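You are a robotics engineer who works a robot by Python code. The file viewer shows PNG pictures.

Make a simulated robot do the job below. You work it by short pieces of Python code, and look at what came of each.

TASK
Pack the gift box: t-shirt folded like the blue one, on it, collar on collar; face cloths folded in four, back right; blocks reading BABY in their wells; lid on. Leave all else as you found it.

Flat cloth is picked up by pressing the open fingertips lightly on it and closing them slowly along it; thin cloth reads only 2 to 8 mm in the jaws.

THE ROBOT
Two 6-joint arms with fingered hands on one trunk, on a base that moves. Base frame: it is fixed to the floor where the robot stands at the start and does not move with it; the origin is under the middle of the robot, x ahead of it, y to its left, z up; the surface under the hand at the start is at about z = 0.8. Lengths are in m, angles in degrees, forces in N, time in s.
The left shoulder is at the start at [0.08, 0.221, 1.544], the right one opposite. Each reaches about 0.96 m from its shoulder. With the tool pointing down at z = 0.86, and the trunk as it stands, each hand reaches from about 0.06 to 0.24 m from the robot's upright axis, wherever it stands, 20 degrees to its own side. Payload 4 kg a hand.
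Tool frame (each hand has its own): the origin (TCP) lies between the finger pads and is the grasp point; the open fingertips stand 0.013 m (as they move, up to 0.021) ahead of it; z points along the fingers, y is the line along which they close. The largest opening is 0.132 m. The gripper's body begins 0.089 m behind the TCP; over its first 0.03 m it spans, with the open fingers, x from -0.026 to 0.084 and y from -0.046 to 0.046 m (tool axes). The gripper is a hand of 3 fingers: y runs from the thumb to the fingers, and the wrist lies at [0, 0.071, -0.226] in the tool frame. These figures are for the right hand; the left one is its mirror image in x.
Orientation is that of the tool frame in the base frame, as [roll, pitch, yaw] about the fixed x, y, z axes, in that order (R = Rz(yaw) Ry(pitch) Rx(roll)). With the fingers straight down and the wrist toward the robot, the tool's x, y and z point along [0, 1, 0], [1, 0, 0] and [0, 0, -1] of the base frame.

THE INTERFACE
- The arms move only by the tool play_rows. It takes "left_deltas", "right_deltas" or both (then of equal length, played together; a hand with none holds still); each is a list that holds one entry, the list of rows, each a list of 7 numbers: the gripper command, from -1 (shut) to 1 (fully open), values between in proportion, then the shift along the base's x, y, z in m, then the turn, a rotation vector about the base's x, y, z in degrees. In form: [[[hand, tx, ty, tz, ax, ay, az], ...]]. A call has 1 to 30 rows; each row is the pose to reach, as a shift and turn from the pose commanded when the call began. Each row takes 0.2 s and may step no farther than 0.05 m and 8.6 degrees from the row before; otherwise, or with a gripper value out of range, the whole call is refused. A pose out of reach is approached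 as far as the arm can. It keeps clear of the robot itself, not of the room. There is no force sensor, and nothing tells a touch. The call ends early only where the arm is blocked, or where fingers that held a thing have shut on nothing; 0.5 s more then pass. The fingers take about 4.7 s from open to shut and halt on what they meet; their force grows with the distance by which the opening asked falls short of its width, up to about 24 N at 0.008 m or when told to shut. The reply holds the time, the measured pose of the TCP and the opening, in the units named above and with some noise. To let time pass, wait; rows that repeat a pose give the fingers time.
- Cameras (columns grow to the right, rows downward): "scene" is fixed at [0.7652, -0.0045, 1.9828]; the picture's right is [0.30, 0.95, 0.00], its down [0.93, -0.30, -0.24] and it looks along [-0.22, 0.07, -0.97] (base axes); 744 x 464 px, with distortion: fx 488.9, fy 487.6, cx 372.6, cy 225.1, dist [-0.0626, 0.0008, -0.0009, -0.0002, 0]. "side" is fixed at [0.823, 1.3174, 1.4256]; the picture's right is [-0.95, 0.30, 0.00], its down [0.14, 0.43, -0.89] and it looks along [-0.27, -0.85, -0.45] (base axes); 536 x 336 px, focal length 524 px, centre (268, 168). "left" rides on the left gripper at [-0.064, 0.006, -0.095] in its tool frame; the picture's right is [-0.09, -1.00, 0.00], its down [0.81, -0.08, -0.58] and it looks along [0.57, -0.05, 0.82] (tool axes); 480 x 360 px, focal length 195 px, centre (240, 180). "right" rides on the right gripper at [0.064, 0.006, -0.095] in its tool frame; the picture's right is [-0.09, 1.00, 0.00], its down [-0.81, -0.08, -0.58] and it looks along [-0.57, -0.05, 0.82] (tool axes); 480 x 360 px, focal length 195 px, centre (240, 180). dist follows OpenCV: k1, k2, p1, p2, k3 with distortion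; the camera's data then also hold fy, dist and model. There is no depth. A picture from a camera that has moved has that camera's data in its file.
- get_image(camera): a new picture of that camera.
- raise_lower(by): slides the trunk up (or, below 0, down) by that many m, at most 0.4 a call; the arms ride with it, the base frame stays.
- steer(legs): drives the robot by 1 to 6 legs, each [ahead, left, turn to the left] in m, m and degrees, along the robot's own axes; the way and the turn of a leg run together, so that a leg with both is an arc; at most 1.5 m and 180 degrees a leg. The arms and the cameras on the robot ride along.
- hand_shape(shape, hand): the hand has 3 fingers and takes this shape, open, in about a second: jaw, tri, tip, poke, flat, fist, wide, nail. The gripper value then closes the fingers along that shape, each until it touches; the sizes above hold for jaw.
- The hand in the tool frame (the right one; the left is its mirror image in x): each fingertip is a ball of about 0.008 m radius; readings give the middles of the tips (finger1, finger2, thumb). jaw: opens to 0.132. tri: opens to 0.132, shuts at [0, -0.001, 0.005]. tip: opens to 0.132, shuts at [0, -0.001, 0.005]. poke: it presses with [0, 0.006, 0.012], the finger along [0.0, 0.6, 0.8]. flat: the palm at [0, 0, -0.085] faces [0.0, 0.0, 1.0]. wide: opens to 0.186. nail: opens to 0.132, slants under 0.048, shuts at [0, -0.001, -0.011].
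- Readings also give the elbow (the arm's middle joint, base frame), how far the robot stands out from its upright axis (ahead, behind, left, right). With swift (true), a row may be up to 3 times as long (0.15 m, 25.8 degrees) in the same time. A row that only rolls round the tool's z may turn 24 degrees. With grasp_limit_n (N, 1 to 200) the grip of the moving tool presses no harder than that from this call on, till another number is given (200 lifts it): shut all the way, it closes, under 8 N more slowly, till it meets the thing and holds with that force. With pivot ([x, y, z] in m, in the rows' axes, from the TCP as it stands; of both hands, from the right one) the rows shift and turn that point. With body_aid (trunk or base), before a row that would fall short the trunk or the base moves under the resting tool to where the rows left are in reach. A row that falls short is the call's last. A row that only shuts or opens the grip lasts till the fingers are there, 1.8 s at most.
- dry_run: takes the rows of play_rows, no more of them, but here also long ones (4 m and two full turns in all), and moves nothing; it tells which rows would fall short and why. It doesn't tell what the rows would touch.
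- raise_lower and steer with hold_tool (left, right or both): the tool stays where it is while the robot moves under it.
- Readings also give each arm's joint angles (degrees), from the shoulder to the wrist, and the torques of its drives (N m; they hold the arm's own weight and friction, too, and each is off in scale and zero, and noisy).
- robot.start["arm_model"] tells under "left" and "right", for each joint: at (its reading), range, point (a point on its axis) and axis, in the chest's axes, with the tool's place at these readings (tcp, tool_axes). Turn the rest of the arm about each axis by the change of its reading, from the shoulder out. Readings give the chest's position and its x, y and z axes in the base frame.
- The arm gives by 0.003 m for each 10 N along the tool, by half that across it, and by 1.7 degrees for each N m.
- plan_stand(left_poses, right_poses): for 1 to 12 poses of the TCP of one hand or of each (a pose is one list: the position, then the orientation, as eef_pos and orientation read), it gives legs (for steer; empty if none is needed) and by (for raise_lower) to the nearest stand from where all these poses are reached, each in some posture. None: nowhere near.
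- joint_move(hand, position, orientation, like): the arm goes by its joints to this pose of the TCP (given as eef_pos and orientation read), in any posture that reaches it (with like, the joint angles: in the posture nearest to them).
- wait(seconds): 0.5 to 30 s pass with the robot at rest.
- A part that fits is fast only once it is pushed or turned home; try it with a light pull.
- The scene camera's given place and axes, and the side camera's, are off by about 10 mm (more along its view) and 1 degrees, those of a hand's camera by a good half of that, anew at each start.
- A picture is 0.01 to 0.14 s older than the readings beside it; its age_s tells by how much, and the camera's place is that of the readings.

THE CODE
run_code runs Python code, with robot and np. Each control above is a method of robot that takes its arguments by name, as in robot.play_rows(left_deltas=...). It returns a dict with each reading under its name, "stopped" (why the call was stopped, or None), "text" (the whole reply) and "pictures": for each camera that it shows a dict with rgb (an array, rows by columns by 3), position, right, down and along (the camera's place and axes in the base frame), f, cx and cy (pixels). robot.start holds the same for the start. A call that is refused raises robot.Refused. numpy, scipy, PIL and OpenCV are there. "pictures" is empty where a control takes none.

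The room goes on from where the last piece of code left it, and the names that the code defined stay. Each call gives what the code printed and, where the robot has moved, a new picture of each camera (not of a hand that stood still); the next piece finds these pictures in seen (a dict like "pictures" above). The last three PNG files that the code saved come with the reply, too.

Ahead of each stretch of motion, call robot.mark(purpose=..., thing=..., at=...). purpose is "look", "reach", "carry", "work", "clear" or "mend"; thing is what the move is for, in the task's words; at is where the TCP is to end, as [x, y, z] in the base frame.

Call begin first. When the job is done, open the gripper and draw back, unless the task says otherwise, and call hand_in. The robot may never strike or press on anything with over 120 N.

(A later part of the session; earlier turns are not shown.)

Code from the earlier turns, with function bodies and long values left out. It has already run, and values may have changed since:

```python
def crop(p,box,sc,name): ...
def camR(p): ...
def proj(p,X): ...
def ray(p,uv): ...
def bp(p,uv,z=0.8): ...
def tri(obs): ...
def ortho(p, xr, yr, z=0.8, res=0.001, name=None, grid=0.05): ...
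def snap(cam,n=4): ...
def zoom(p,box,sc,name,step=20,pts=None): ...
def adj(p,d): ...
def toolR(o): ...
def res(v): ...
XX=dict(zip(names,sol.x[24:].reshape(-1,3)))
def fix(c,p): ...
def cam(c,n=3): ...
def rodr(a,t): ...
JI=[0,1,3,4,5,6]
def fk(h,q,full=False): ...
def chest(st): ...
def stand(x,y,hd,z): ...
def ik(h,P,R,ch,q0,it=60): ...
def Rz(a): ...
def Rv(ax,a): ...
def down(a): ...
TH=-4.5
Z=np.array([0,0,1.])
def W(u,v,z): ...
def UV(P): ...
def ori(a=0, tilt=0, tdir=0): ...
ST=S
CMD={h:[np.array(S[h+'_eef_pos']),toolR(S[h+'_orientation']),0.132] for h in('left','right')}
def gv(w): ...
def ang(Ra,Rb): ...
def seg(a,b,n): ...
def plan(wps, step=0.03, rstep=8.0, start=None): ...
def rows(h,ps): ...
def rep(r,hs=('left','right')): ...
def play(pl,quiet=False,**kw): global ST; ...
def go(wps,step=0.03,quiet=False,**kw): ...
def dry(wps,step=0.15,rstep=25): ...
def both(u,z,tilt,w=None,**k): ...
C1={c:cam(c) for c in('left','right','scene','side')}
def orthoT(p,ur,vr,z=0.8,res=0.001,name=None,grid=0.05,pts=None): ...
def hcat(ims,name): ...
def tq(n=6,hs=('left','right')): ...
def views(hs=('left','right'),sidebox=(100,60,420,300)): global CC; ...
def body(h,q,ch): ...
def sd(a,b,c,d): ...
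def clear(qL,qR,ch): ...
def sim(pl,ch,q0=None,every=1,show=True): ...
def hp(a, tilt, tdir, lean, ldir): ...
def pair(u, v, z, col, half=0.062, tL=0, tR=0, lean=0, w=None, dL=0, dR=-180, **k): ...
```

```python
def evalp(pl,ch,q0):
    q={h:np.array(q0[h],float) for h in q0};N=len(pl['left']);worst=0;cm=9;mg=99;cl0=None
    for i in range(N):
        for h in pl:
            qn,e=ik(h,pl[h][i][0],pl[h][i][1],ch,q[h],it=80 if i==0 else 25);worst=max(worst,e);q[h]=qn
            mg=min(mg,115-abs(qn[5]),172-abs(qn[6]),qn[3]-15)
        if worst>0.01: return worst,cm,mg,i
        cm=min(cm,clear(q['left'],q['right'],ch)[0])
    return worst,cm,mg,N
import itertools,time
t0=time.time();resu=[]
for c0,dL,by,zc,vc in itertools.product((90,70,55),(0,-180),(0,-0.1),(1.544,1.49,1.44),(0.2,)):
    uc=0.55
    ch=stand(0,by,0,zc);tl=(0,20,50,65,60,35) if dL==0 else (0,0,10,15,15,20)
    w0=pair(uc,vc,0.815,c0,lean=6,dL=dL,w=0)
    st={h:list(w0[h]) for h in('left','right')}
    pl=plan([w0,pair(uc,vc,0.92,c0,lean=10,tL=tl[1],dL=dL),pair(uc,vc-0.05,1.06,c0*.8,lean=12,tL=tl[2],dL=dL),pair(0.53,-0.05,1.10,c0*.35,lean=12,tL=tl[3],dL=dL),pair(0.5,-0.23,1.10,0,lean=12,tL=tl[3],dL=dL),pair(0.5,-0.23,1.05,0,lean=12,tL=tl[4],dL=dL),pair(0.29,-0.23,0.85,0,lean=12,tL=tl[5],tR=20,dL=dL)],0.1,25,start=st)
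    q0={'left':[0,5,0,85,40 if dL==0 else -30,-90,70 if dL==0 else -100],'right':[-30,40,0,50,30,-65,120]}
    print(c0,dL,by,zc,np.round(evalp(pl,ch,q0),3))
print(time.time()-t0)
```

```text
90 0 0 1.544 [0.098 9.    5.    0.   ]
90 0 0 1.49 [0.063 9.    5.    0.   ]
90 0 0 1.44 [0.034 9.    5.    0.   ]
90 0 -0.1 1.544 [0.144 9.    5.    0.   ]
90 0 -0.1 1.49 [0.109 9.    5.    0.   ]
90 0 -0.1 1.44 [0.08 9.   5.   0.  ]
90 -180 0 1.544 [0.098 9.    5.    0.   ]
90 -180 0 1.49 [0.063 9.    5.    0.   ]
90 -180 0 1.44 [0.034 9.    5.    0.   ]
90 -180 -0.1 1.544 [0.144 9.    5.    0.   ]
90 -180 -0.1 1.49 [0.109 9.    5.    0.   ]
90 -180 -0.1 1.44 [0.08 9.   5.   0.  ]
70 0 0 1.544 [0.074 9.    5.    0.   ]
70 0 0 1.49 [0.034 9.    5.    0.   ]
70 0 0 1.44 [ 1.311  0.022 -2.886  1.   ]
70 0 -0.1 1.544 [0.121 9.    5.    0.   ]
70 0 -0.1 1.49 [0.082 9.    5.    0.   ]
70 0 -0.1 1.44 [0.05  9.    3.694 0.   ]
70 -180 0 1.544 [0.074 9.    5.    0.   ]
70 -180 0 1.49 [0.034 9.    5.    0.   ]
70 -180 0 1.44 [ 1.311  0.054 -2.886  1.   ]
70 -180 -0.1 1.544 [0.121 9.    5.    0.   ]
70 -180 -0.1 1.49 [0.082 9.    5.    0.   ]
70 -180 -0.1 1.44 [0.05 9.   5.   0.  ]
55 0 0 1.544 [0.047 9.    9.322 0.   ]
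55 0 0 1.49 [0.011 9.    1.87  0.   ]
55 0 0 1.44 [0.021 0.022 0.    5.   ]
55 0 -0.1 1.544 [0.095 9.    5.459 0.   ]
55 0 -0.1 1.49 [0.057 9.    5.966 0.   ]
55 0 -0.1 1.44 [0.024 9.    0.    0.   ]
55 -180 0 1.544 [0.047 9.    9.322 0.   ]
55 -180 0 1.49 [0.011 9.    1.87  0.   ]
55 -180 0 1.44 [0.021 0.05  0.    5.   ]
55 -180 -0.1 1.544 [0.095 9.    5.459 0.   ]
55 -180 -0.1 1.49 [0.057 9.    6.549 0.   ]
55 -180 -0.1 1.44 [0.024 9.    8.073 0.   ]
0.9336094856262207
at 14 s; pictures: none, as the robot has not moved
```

```python
print(ST['clock'],[ (h,UV(CMD[h][0])) for h in CMD])
for c0,dL,by,zc in itertools.product((90,65),(0,-180),(0,0.1,0.2),(1.50,1.44,1.38)):
    uc,vc=0.54,0.22
    ch=stand(0,by,0,zc);tl=(0,20,50,65,60,35) if dL==0 else (0,0,10,15,15,20)
    w0=pair(uc,vc,0.815,c0,lean=6,dL=dL,w=0)
    st={h:list(w0[h]) for h in('left','right')}
    pl=plan([w0,pair(uc,vc,0.92,c0,lean=10,tL=tl[1],dL=dL),pair(uc,vc-0.05,1.06,c0*.8,lean=12,tL=tl[2],dL=dL),pair(0.53,by-0.05,1.10,c0*.35,lean=12,tL=tl[3],dL=dL),pair(0.5,by-0.15,1.10,0,lean=12,tL=tl[3],dL=dL)],0.05,12,start=st)
    q0={'left':[0,5,0,85,40 if dL==0 else -30,-90,70 if dL==0 else -100],'right':[-30,40,0,50,30,-65,120]}
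    print(c0,dL,by,zc,np.round(evalp(pl,ch,q0),3),len(pl['left']))
```

```text
13.6 [('left', array([0.475, 0.436, 0.94 ])), ('right', array([0.475, 0.064, 0.94 ]))]
90 0 0 1.5 [0.072 9.    5.    0.   ] 17
90 0 0 1.44 [0.037 9.    5.    0.   ] 17
90 0 0 1.38 [0.025 0.019 0.    5.   ] 17
90 0 0.1 1.5 [0.035 9.    5.    0.   ] 15
90 0 0.1 1.44 [ 0.011 -0.011  0.     7.   ] 15
90 0 0.1 1.38 [0.044 0.009 0.    6.   ] 15
90 0 0.2 1.5 [  0.011   9.    -11.452   0.   ] 15
90 0 0.2 1.44 [ 0.021 -0.041  0.    12.   ] 15
90 0 0.2 1.38 [ 0.019 -0.022  0.     6.   ] 15
90 -180 0 1.5 [0.072 9.    5.    0.   ] 17
90 -180 0 1.44 [0.037 9.    5.    0.   ] 17
90 -180 0 1.38 [ 0.017 -0.003  0.    13.   ] 17
90 -180 0.1 1.5 [0.035 9.    5.    0.   ] 15
90 -180 0.1 1.44 [ 0.022 -0.027  0.    12.   ] 15
90 -180 0.1 1.38 [ 0.024 -0.032  0.     3.   ] 15
90 -180 0.2 1.5 [  0.011   9.    -11.452   0.   ] 15
90 -180 0.2 1.44 [ 0.011 -0.049  0.     3.   ] 15
90 -180 0.2 1.38 [ 0.011 -0.052  0.     1.   ] 15
65 0 0 1.5 [0.036 9.    6.192 0.   ] 16
65 0 0 1.44 [ 0.014  0.022  0.    10.   ] 16
65 0 0 1.38 [0.016 9.    0.    0.   ] 16
65 0 0.1 1.5 [ 0.028  0.022  0.    11.   ] 14
65 0 0.1 1.44 [ 0.028  0.022  0.    10.   ] 14
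65 0 0.1 1.38 [0.013 0.022 0.    4.   ] 14
65 0 0.2 1.5 [ 0.028 -0.001  0.    11.   ] 14
65 0 0.2 1.44 [ 0.027  0.013  0.    10.   ] 14
65 0 0.2 1.38 [0.029 0.022 0.    6.   ] 14
65 -180 0 1.5 [0.036 9.    6.192 0.   ] 16
65 -180 0 1.44 [ 0.014  0.056  0.    10.   ] 16
65 -180 0 1.38 [0.02  0.046 0.    9.   ] 16
65 -180 0.1 1.5 [ 0.028  0.042  0.    11.   ] 14
65 -180 0.1 1.44 [ 0.028  0.039  0.    10.   ] 14
65 -180 0.1 1.38 [0.021 0.031 0.    9.   ] 14
65 -180 0.2 1.5 [ 0.028  0.009  0.    11.   ] 14
65 -180 0.2 1.44 [ 0.027  0.01   0.    10.   ] 14
65 -180 0.2 1.38 [ 0.045  0.006  0.    10.   ] 14
at 14 s; pictures: none, as the robot has not moved
```

```python
C0h=65; cen=np.array([0.565,0.21])
def ef(c): return np.array([np.cos(np.radians(c)),np.sin(np.radians(c))]),np.array([np.sin(np.radians(c)),-np.cos(np.radians(c))])
def strip(f,z,tilt,w=None,c=None,eL=0.175,eR=-0.200,**k):
    c=C0h if c is None else c; e,ff=ef(c)
    a=cen+eL*e+f*ff;b=cen+eR*e+f*ff;R=ori(c-90,tilt,c-90)
    return dict(left=(W(*a,z),R,w),right=(W(*b,z),R,w),**k)
up=[strip(-0.092,1.04,50,c=80,eL=0.2,eR=-0.175),strip(-0.10,1.145,66)]
rest=[strip(0.09,0.97,50),strip(-0.065,0.825,45),strip(-0.11,0.89,40)]
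sim(plan(up+rest,0.06,16),chest(ST));
dry(up+rest);
```

```text
0  l [28, 3, 99, 1, -102, -37] e0.000 dq7 r [-42, 2, 101, -1, -102, 51] e0.000 dq11 (np.float64(0.173), 1, 3)
1  l [30, 2, 105, 7, -101, -42] e0.000 dq6 r [-48, -1, 110, -9, -103, 60] e0.000 dq9 (np.float64(0.151), 1, 3)
2  l [32, 5, 108, 15, -102, -49] e0.000 dq8 r [-57, 0, 113, -19, -110, 72] e0.000 dq12 (np.float64(0.095), 0, 3)
3  l [34, 9, 108, 24, -104, -55] e0.000 dq9 r [-65, 4, 114, -29, -115, 81] e0.014 dq11 (np.float64(0.041), 0, 3)
4  l [28, 11, 101, 19, -99, -53] e0.000 dq7 r [-58, 3, 111, -24, -111, 78] e0.000 dq7 (np.float64(0.075), 0, 3)
5  l [23, 14, 92, 16, -94, -50] e0.000 dq9 r [-51, 2, 107, -20, -105, 74] e0.000 dq7 (np.float64(0.104), 0, 3)
6  l [19, 18, 82, 12, -89, -48] e0.000 dq10 r [-44, 3, 102, -16, -100, 70] e0.000 dq7 (np.float64(0.126), 1, 3)
7  l [15, 24, 69, 9, -84, -45] e0.000 dq13 r [-38, 5, 95, -12, -95, 66] e0.000 dq7 (np.float64(0.145), 1, 3)
8  l [12, 32, 51, 7, -76, -42] e0.000 dq18 r [-32, 8, 86, -9, -90, 61] e0.000 dq9 (np.float64(0.166), 1, 3)
9  l [14, 28, 52, 6, -74, -45] e0.000 dq4 r [-36, 6, 83, -8, -86, 66] e0.000 dq5 (np.float64(0.16), 1, 3)
10  l [17, 25, 51, 6, -71, -48] e0.000 dq3 r [-40, 5, 79, -7, -82, 71] e0.000 dq5 (np.float64(0.156), 1, 3)
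11  l [20, 23, 48, 5, -67, -51] e0.000 dq4 r [-45, 5, 74, -6, -77, 76] e0.000 dq6 (np.float64(0.156), 1, 3)
12  l [23, 22, 43, 4, -62, -54] e0.000 dq5 r [-50, 6, 67, -5, -71, 81] e0.000 dq7 (np.float64(0.16), 1, 3)
13  l [24, 17, 59, 2, -74, -54] e0.000 dq16 r [-52, 3, 76, -2, -79, 82] e0.000 dq10 (np.float64(0.13), 1, 3)
14  l [25, 13, 70, 0, -83, -55] e0.000 dq11 r [-54, 1, 85, 0, -86, 83] e0.000 dq8 (np.float64(0.105), 0, 3)
worst 0.0142 clear (np.float64(0.041), 0, 3)
7 right hand would fall short: row 2 (row 2: joint 5 at its end (1 is at the shoulder); short by 0.017 m and 3.0 degrees; another posture of the arm reaches the last pose; with body_aid the robot looks for a place from which the rows are in reach)
left fingertips at the last pose, as now bent (base frame): [[0.568, 0.357, 0.894], [0.58, 0.378, 0.894], [0.564, 0.373, 0.888]]
right fingertips at the last pose, as now bent (base frame): [[0.397, 0.051, 0.894], [0.385, 0.03, 0.894], [0.38, 0.047, 0.887]]
at 14 s; pictures: scene, side
```

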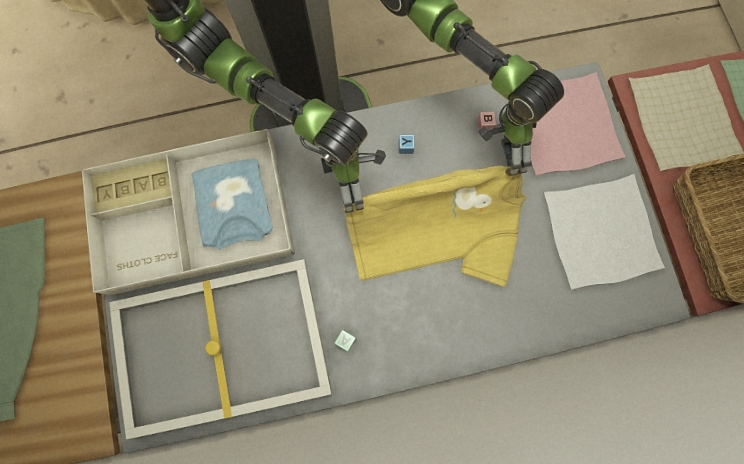

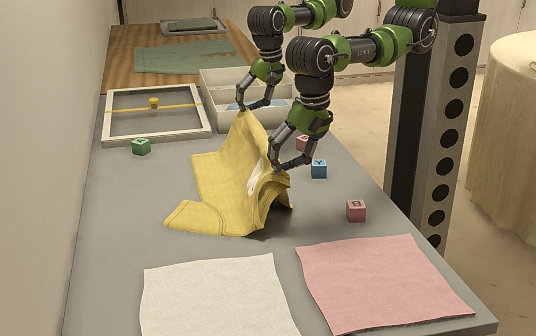

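```python
up=[strip(-0.085,1.04,54,c=80,eL=0.2,eR=-0.174),strip(-0.088,1.14,72)]
sim(plan(up,0.06,16),chest(ST),show=False)
r=go(up,step=0.02)
views(sidebox=(100,0,420,280))
```

```text
worst 0.0002 clear (np.float64(0.04), 0, 3)
left uvz [0.5571 0.4057 1.142 ] err mm [-2.1 -0.1  2. ] rot 0.3 gap 0.0084 q [34.6, 6.8, 0.0, 107.3, 28.5, -97.6, -55.9]
   tips [[-0.0122, 0.0068, 0.0034], [0.0118, 0.0073, 0.0031], [0.0001, -0.0054, -0.0003]] tipz [1.1474 1.148  1.137 ] tq [1.46, 12.9, 0.2, 8.1, 0.38, 0.58, 0.33]
right uvz [0.3993 0.0654 1.1414] err mm [-1.4 -0.5  1.4] rot 0.1 gap 0.0093 q [-66.2, 2.4, 0.0, 112.3, -35.2, -113.5, 80.9]
   tips [[0.0123, 0.0077, 0.003], [-0.0121, 0.0079, 0.0043], [-0.0001, -0.0049, 0.0]] tipz [1.1478 1.1476 1.1367] tq [0.27, 13.0, 0.8, 10.55, -0.51, -0.01, 0.42]
t 17.0 chest [0.0024, 0.0018, 1.5438] base [-0.0011, 0.0023, 0.1]
at 18 s; pictures: scene, right, left, side, a.png, b.png
```

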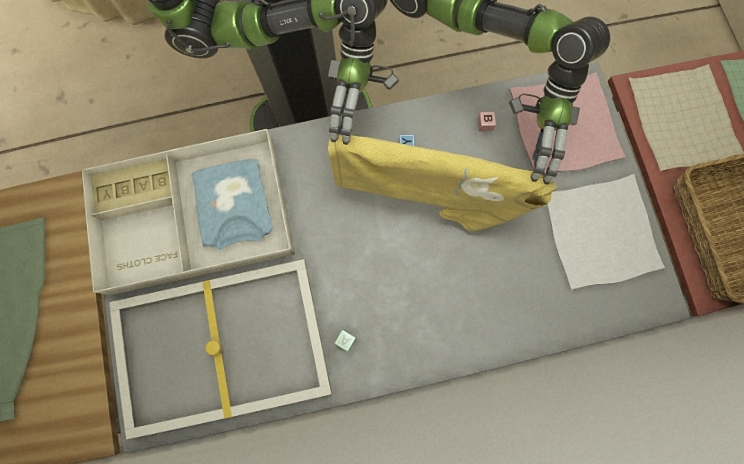

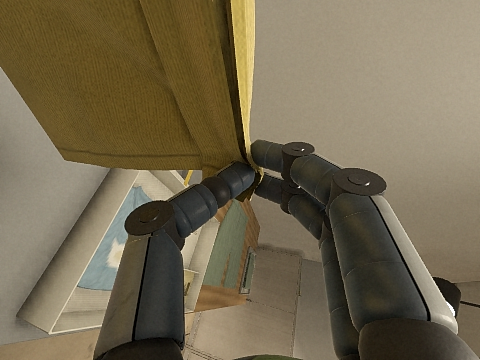

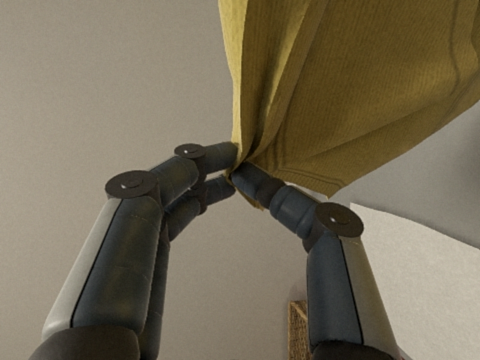

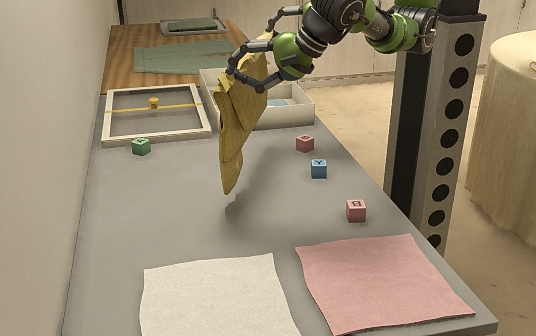

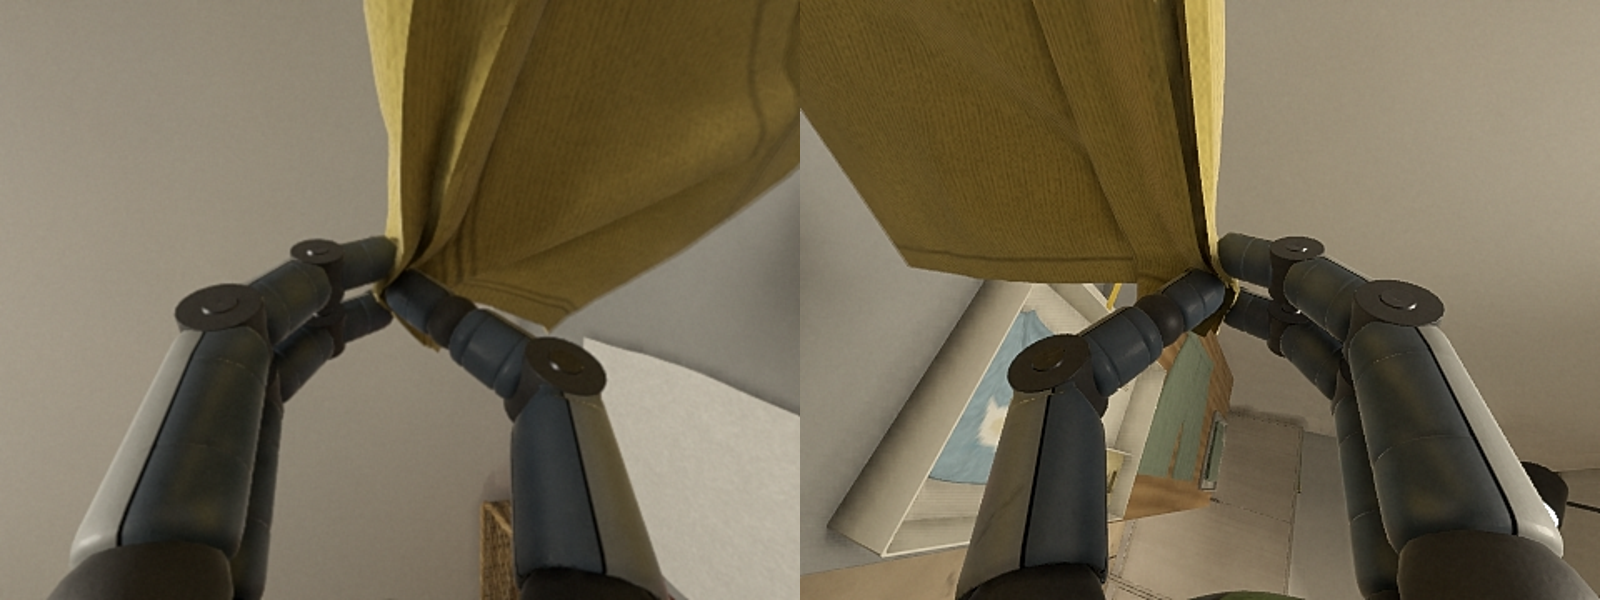

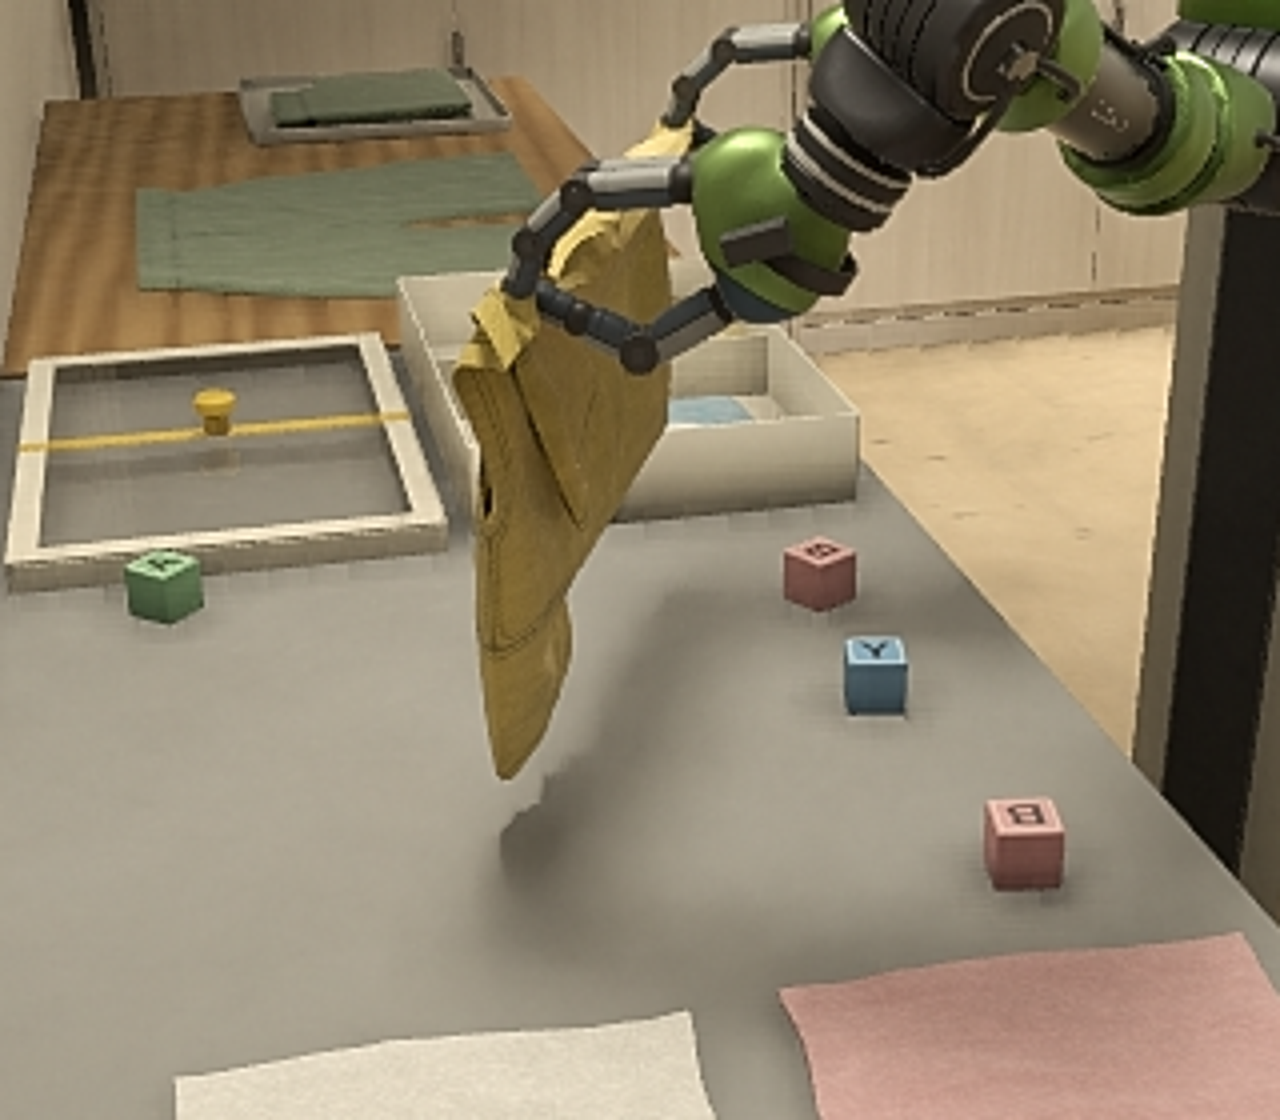

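```python
print(ST['clock'],[(h,UV(CMD[h][0])) for h in CMD])
e_,f_=ef(C0h)
def EF(P):
    q=UV(P); d=q[...,:2]-cen; return np.stack([d@e_,d@f_,q[...,2]],-1)
for nm,o in (('hemF',[(CC['right'],(63.5,160)),(CC['scene'],(335.5,186))]),('tip',[(CC['side'],(226.5,194.5)),(CC['scene'],(471,232))])):
    X,rs=tri(o);print(nm,EF(X),rs)
zoom(CC['scene'],(310,120,580,250),5,'c.png',step=10)
```

```text
17.0 [('left', array([0.5592, 0.4058, 1.14  ])), ('right', array([0.4007, 0.0659, 1.14  ]))]
hemF [-0.2227 -0.0569  0.9127] [array([-1.1, -2.4]), array([-1.1, -0.5])]
tip [ 0.1134 -0.0393  0.8282] [array([-1.6,  0.4]), array([-0.3, -1.5])]
at 18 s; pictures: c.png
```

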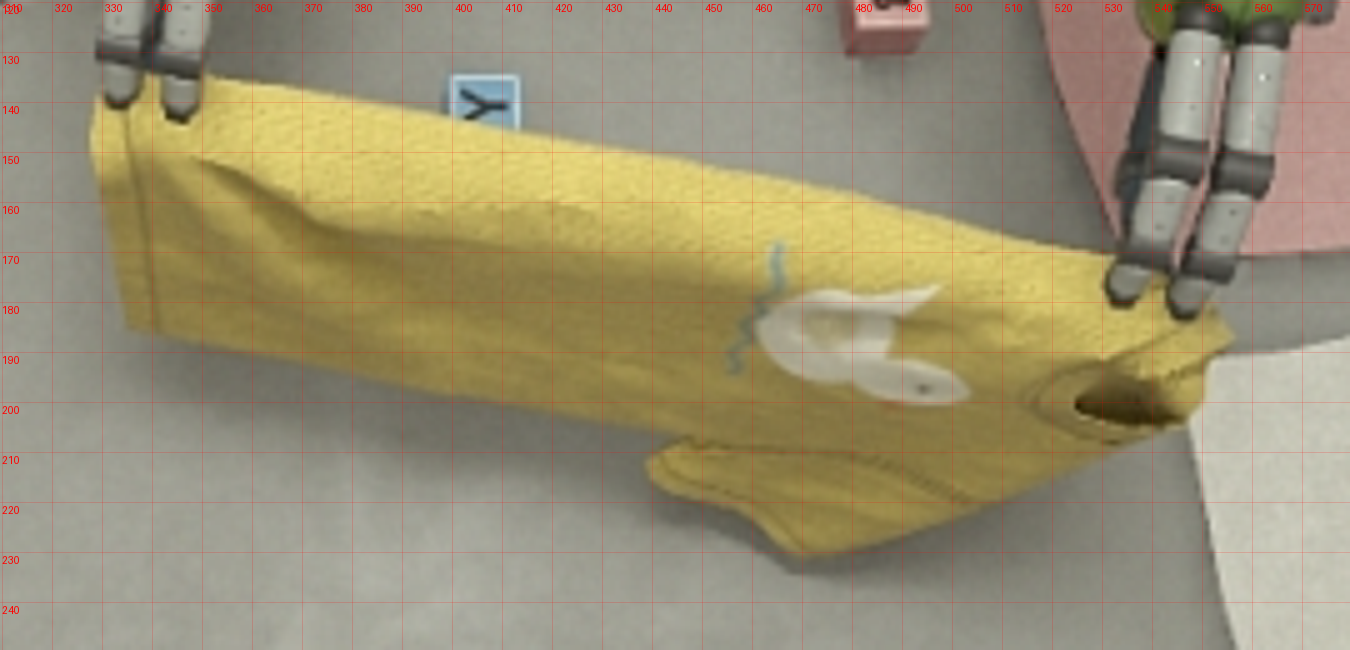

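```python
r=go([strip(-0.085,1.115,70),strip(0.0,1.035,62),strip(0.045,1.0,58)],step=0.016)
views(sidebox=(100,20,420,280))
```

```text
left uvz [0.6774 0.3488 1.0016] err mm [-2.3 -0.8  1.6] rot 0.3 gap 0.0084 q [17.1, 20.1, 0.0, 72.4, 13.4, -79.8, -47.7]
   tips [[-0.0122, 0.0068, 0.0034], [0.0118, 0.0073, 0.0031], [0.0001, -0.0054, -0.0003]] tipz [1.0056 1.0062 0.9972] tq [1.62, 17.61, -0.7, 7.97, 0.1, 0.64, 0.28]
right uvz [0.5198 0.0093 1.0017] err mm [-1.5 -0.4  1.7] rot 0.3 gap 0.0093 q [-41.3, 3.0, 0.0, 95.0, -17.3, -91.6, 69.4]
   tips [[0.0123, 0.0077, 0.003], [-0.0121, 0.0079, 0.0043], [-0.0001, -0.0049, 0.0]] tipz [1.0067 1.0062 0.9975] tq [0.73, 13.66, 0.89, 11.27, -0.37, 0.33, 0.22]
t 21.3 chest [0.0031, 0.0014, 1.5438] base [-0.0011, 0.0023, 0.1]
at 22 s; pictures: scene, right, left, side, a.png, b.png
```

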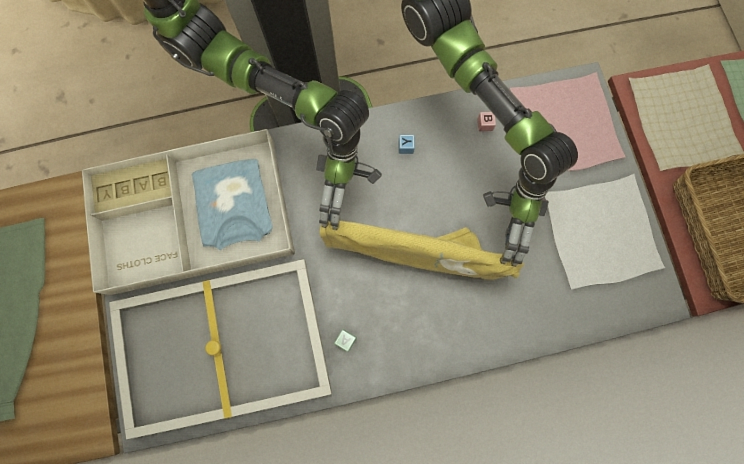

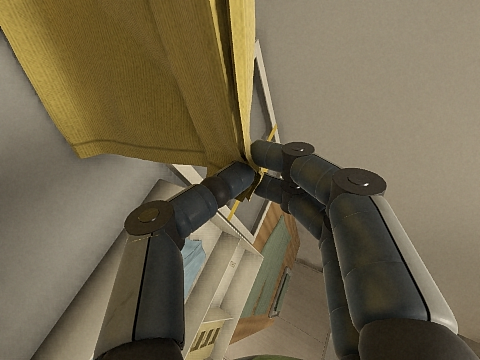

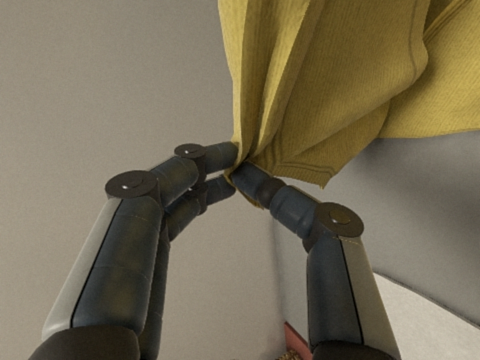

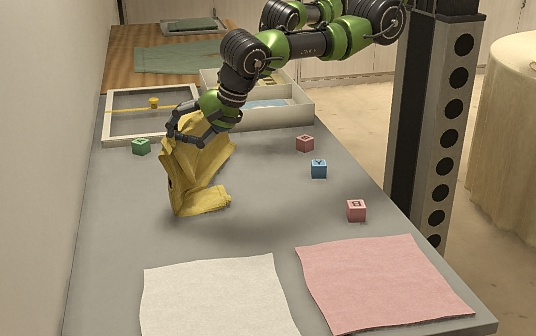

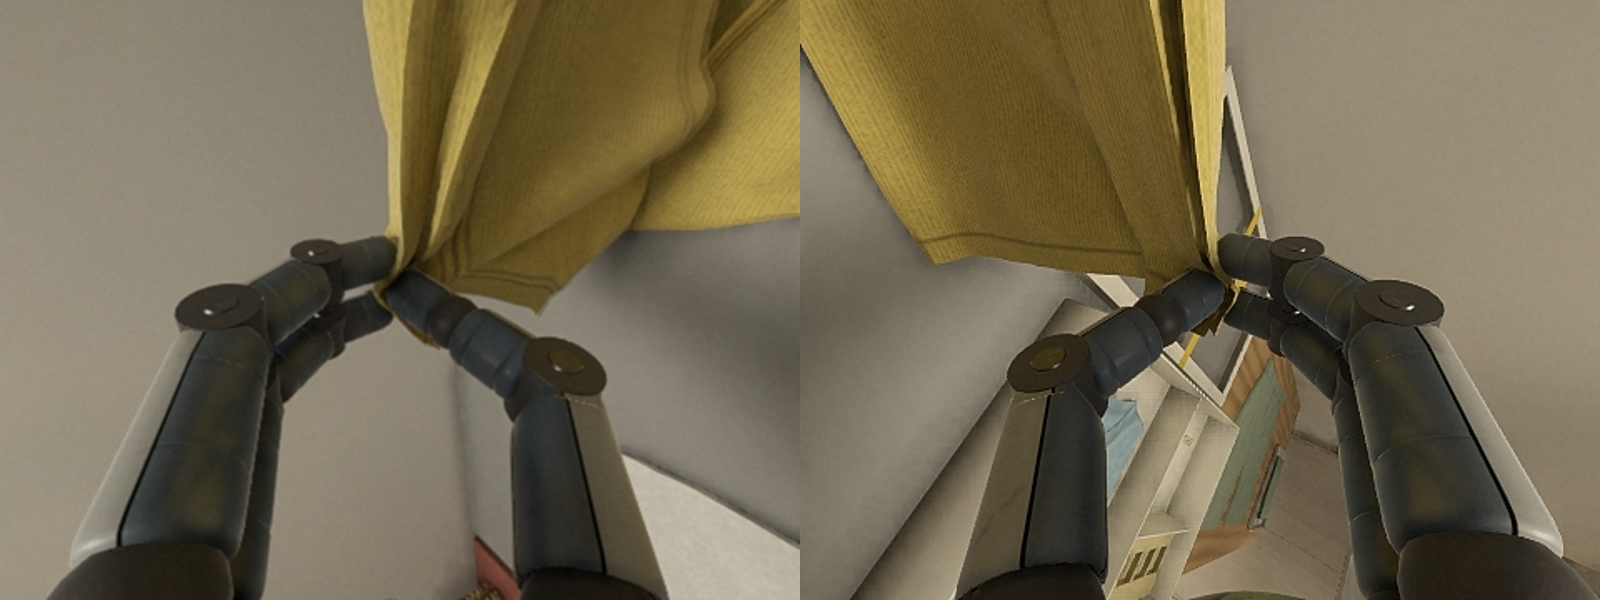

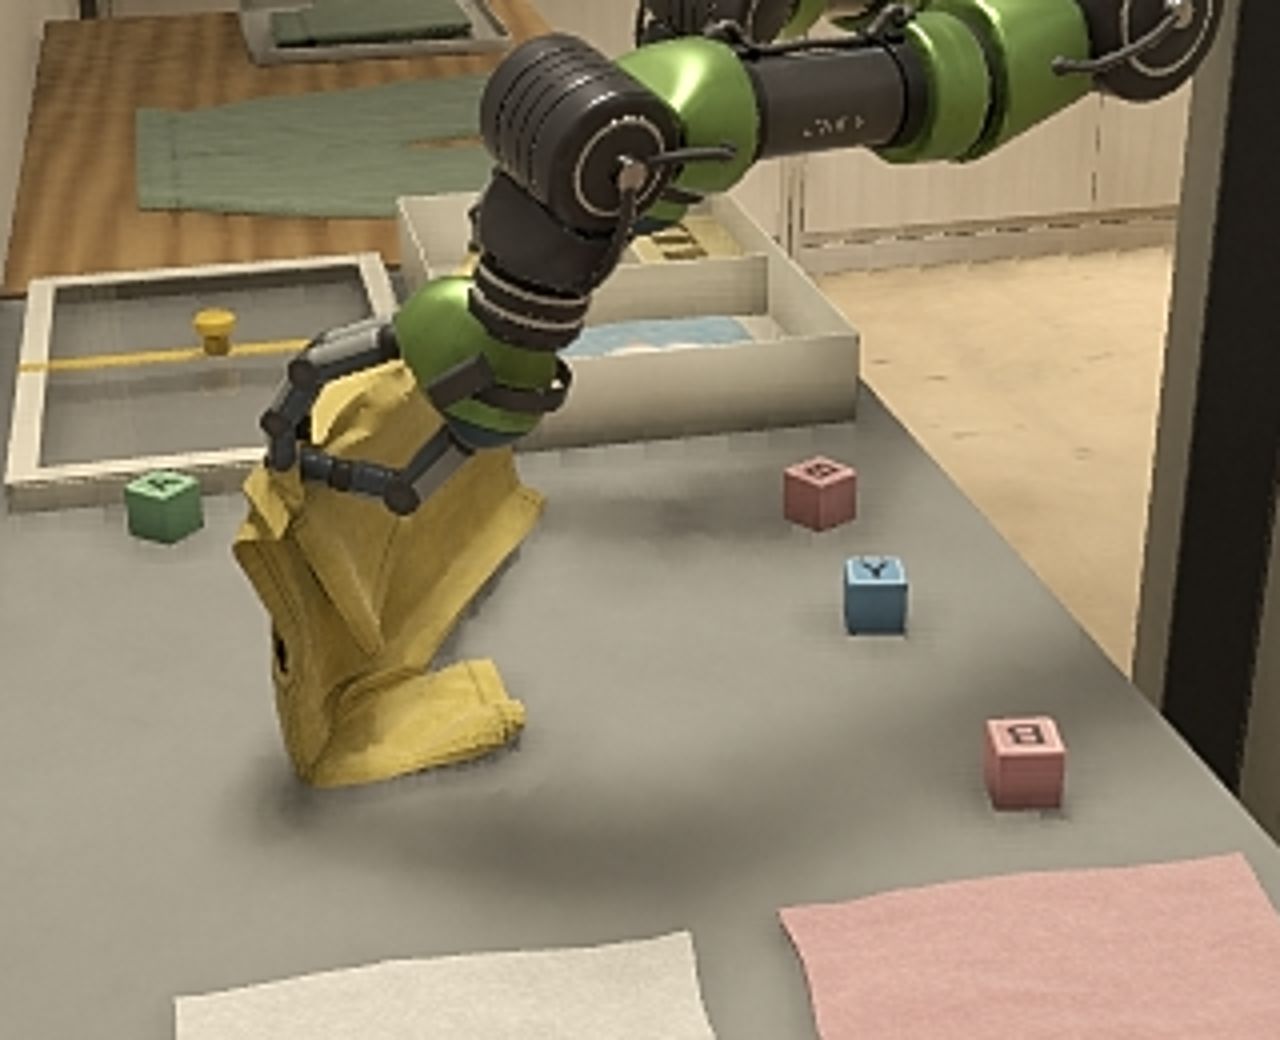

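```python
print('hem corner',EF(bp(CC['right'],(79.5,158.5),0.805)),EF(bp(CC['side'],(236,144),0.805)))
print('sleeve',EF(bp(CC['side'],[(231,198.5),(222,185),(178,216)],0.805)))
r=go([strip(0.082,0.962,54)],step=0.014)
views(sidebox=(100,40,420,280))
```

```text
hem corner [-0.2199  0.0264  0.805 ] [-0.2177  0.0229  0.805 ]
sleeve [[ 0.0882 -0.046   0.805 ]
 [ 0.0283 -0.0065  0.805 ]
 [ 0.1859  0.0496  0.805 ]]
left uvz [0.7114 0.3332 0.9635] err mm [-1.8 -0.7  1.5] rot 0.3 gap 0.0084 q [13.2, 27.6, 0.0, 56.2, 9.9, -73.4, -45.0]
   tips [[-0.0122, 0.0068, 0.0034], [0.0118, 0.0073, 0.0031], [0.0001, -0.0054, -0.0003]] tipz [0.967  0.9676 0.9593] tq [1.34, 19.24, -0.12, 8.85, 0.0, 0.53, 0.3]
right uvz [ 0.5532 -0.0064  0.963 ] err mm [-1.6 -0.5  1. ] rot 0.3 gap 0.0093 q [-34.8, 5.9, 0.0, 87.0, -12.7, -86.6, 64.1]
   tips [[0.0123, 0.0077, 0.003], [-0.0121, 0.0079, 0.0043], [-0.0001, -0.0049, 0.0]] tipz [0.9675 0.9669 0.959 ] tq [1.26, 13.87, 0.72, 11.55, -0.32, 0.15, 0.27]
t 23.7 chest [0.0042, 0.0012, 1.5438] base [-0.0011, 0.0023, 0.1]
at 24 s; pictures: scene, right, left, side, a.png, b.png
```

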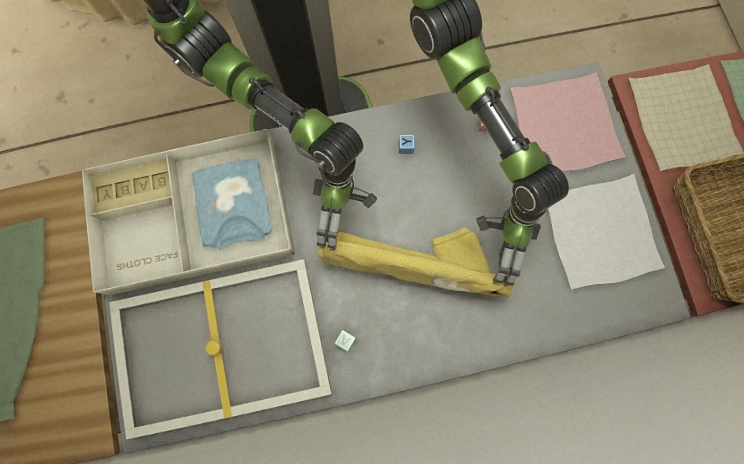

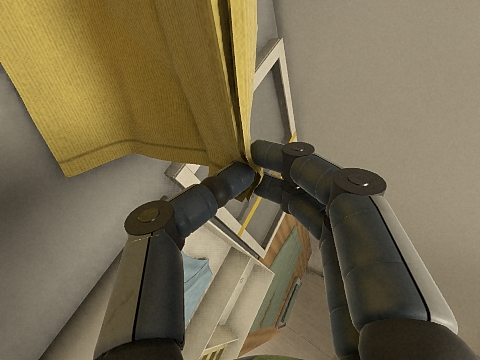

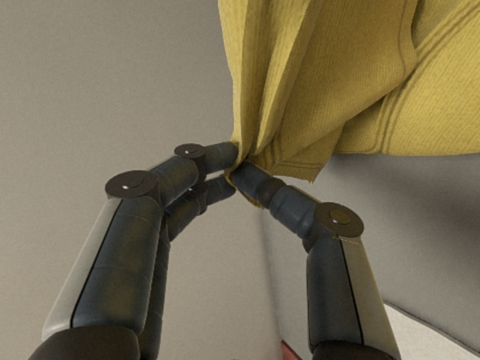

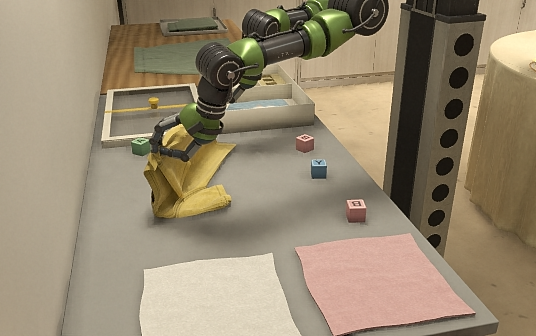

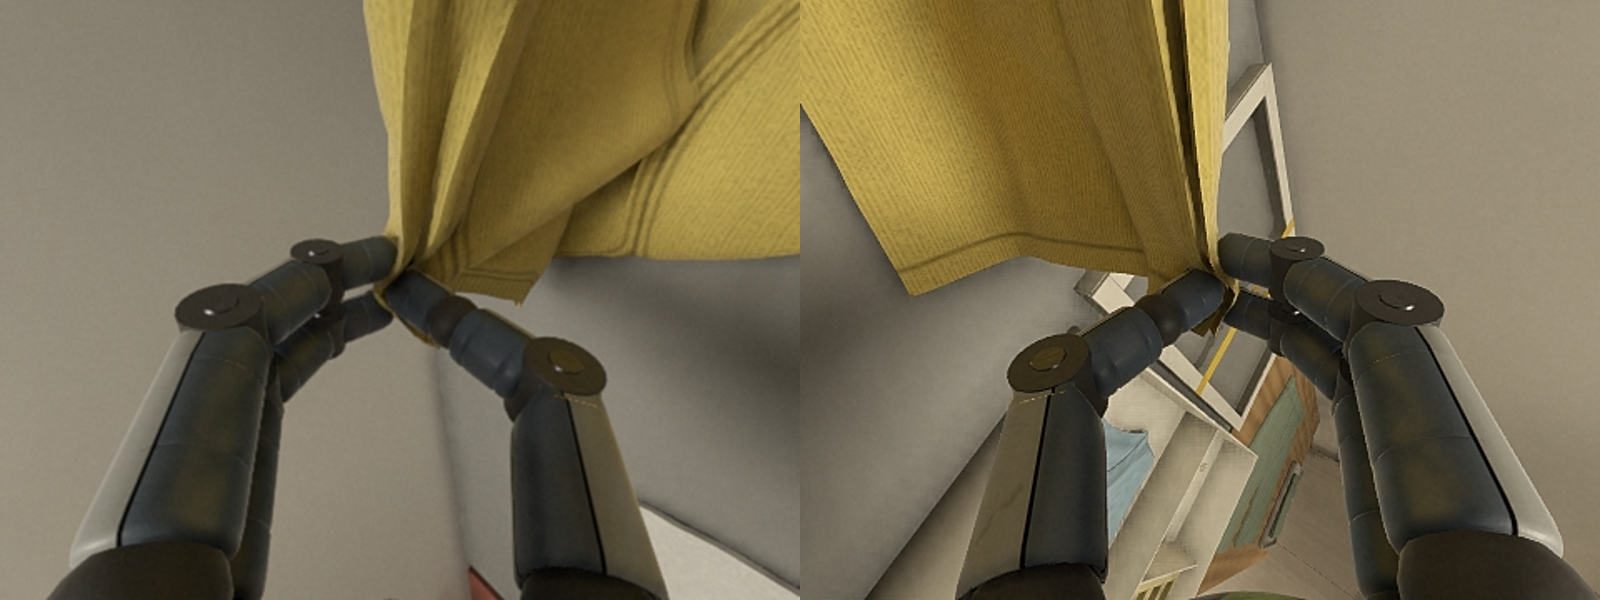

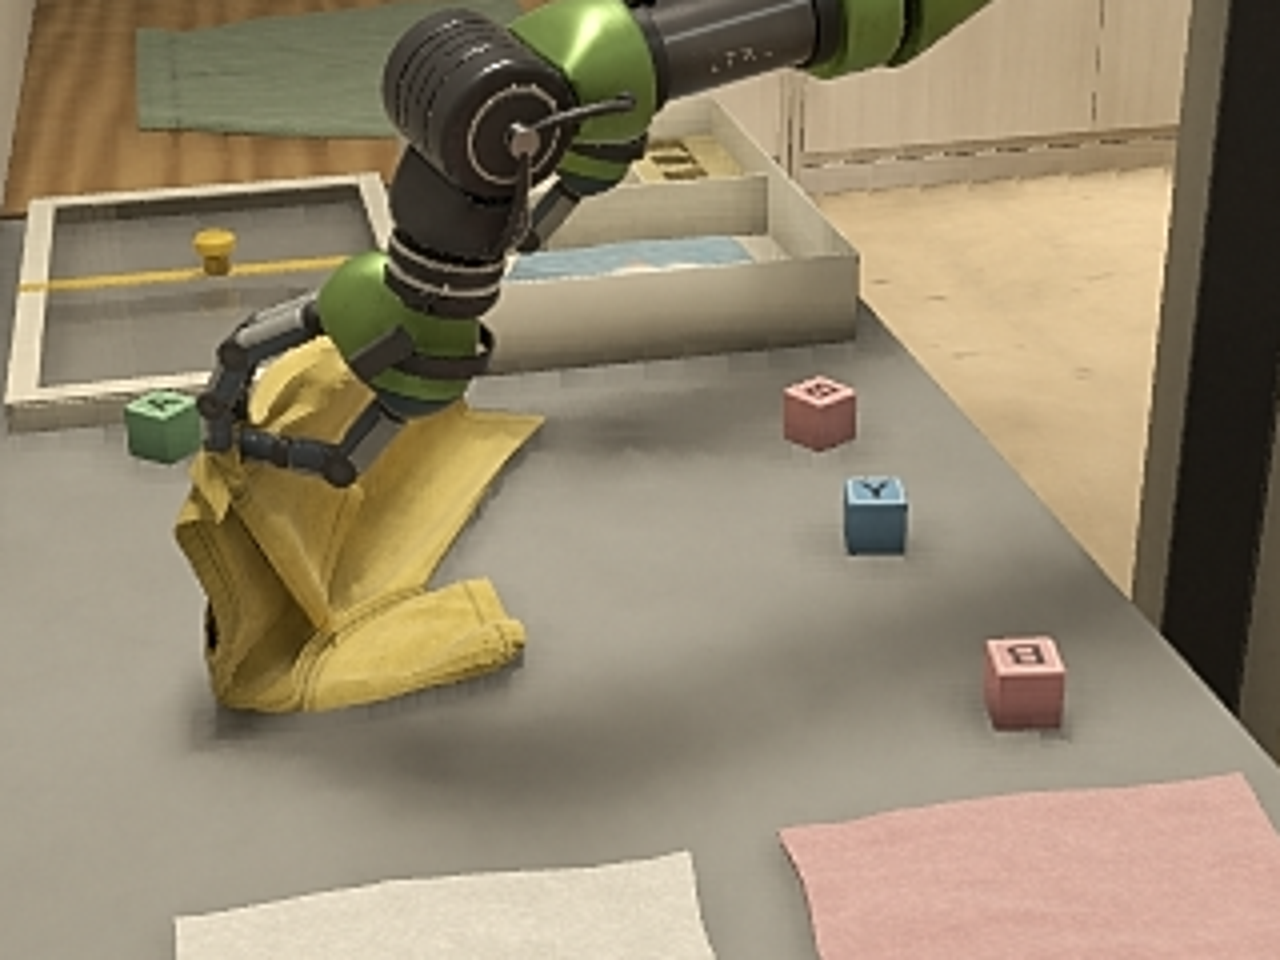

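```python
print('hem corner',EF(bp(CC['right'],(68,177),0.805)),EF(bp(CC['side'],(235.5,144),0.805)))
print('shoulder seam',EF(bp(CC['left'],(378,153),0.805)),EF(bp(CC['side'],(176,216),0.805)))
X,rs=tri([(CC['left'],(415,65)),(CC['side'],(181.5,196.5))]);print('near sleeve tip',EF(X),rs)
zoom(CC['left'],(200,0,480,220),5,'a.png');zoom(CC['side'],(130,120,250,230),10,'b.png',step=10);zoom(CC['right'],(0,0,280,220),5,'c.png')
```

```text
hem corner [-0.2199  0.0274  0.805 ] [-0.2175  0.0243  0.805 ]
shoulder seam [0.1852 0.0605 0.805 ] [0.1868 0.054  0.805 ]
near sleeve tip [0.1104 0.0676 0.8102] [array([-1.6,  0.1]), array([0.4, 0.1])]
at 24 s; pictures: a.png, b.png, c.png
```

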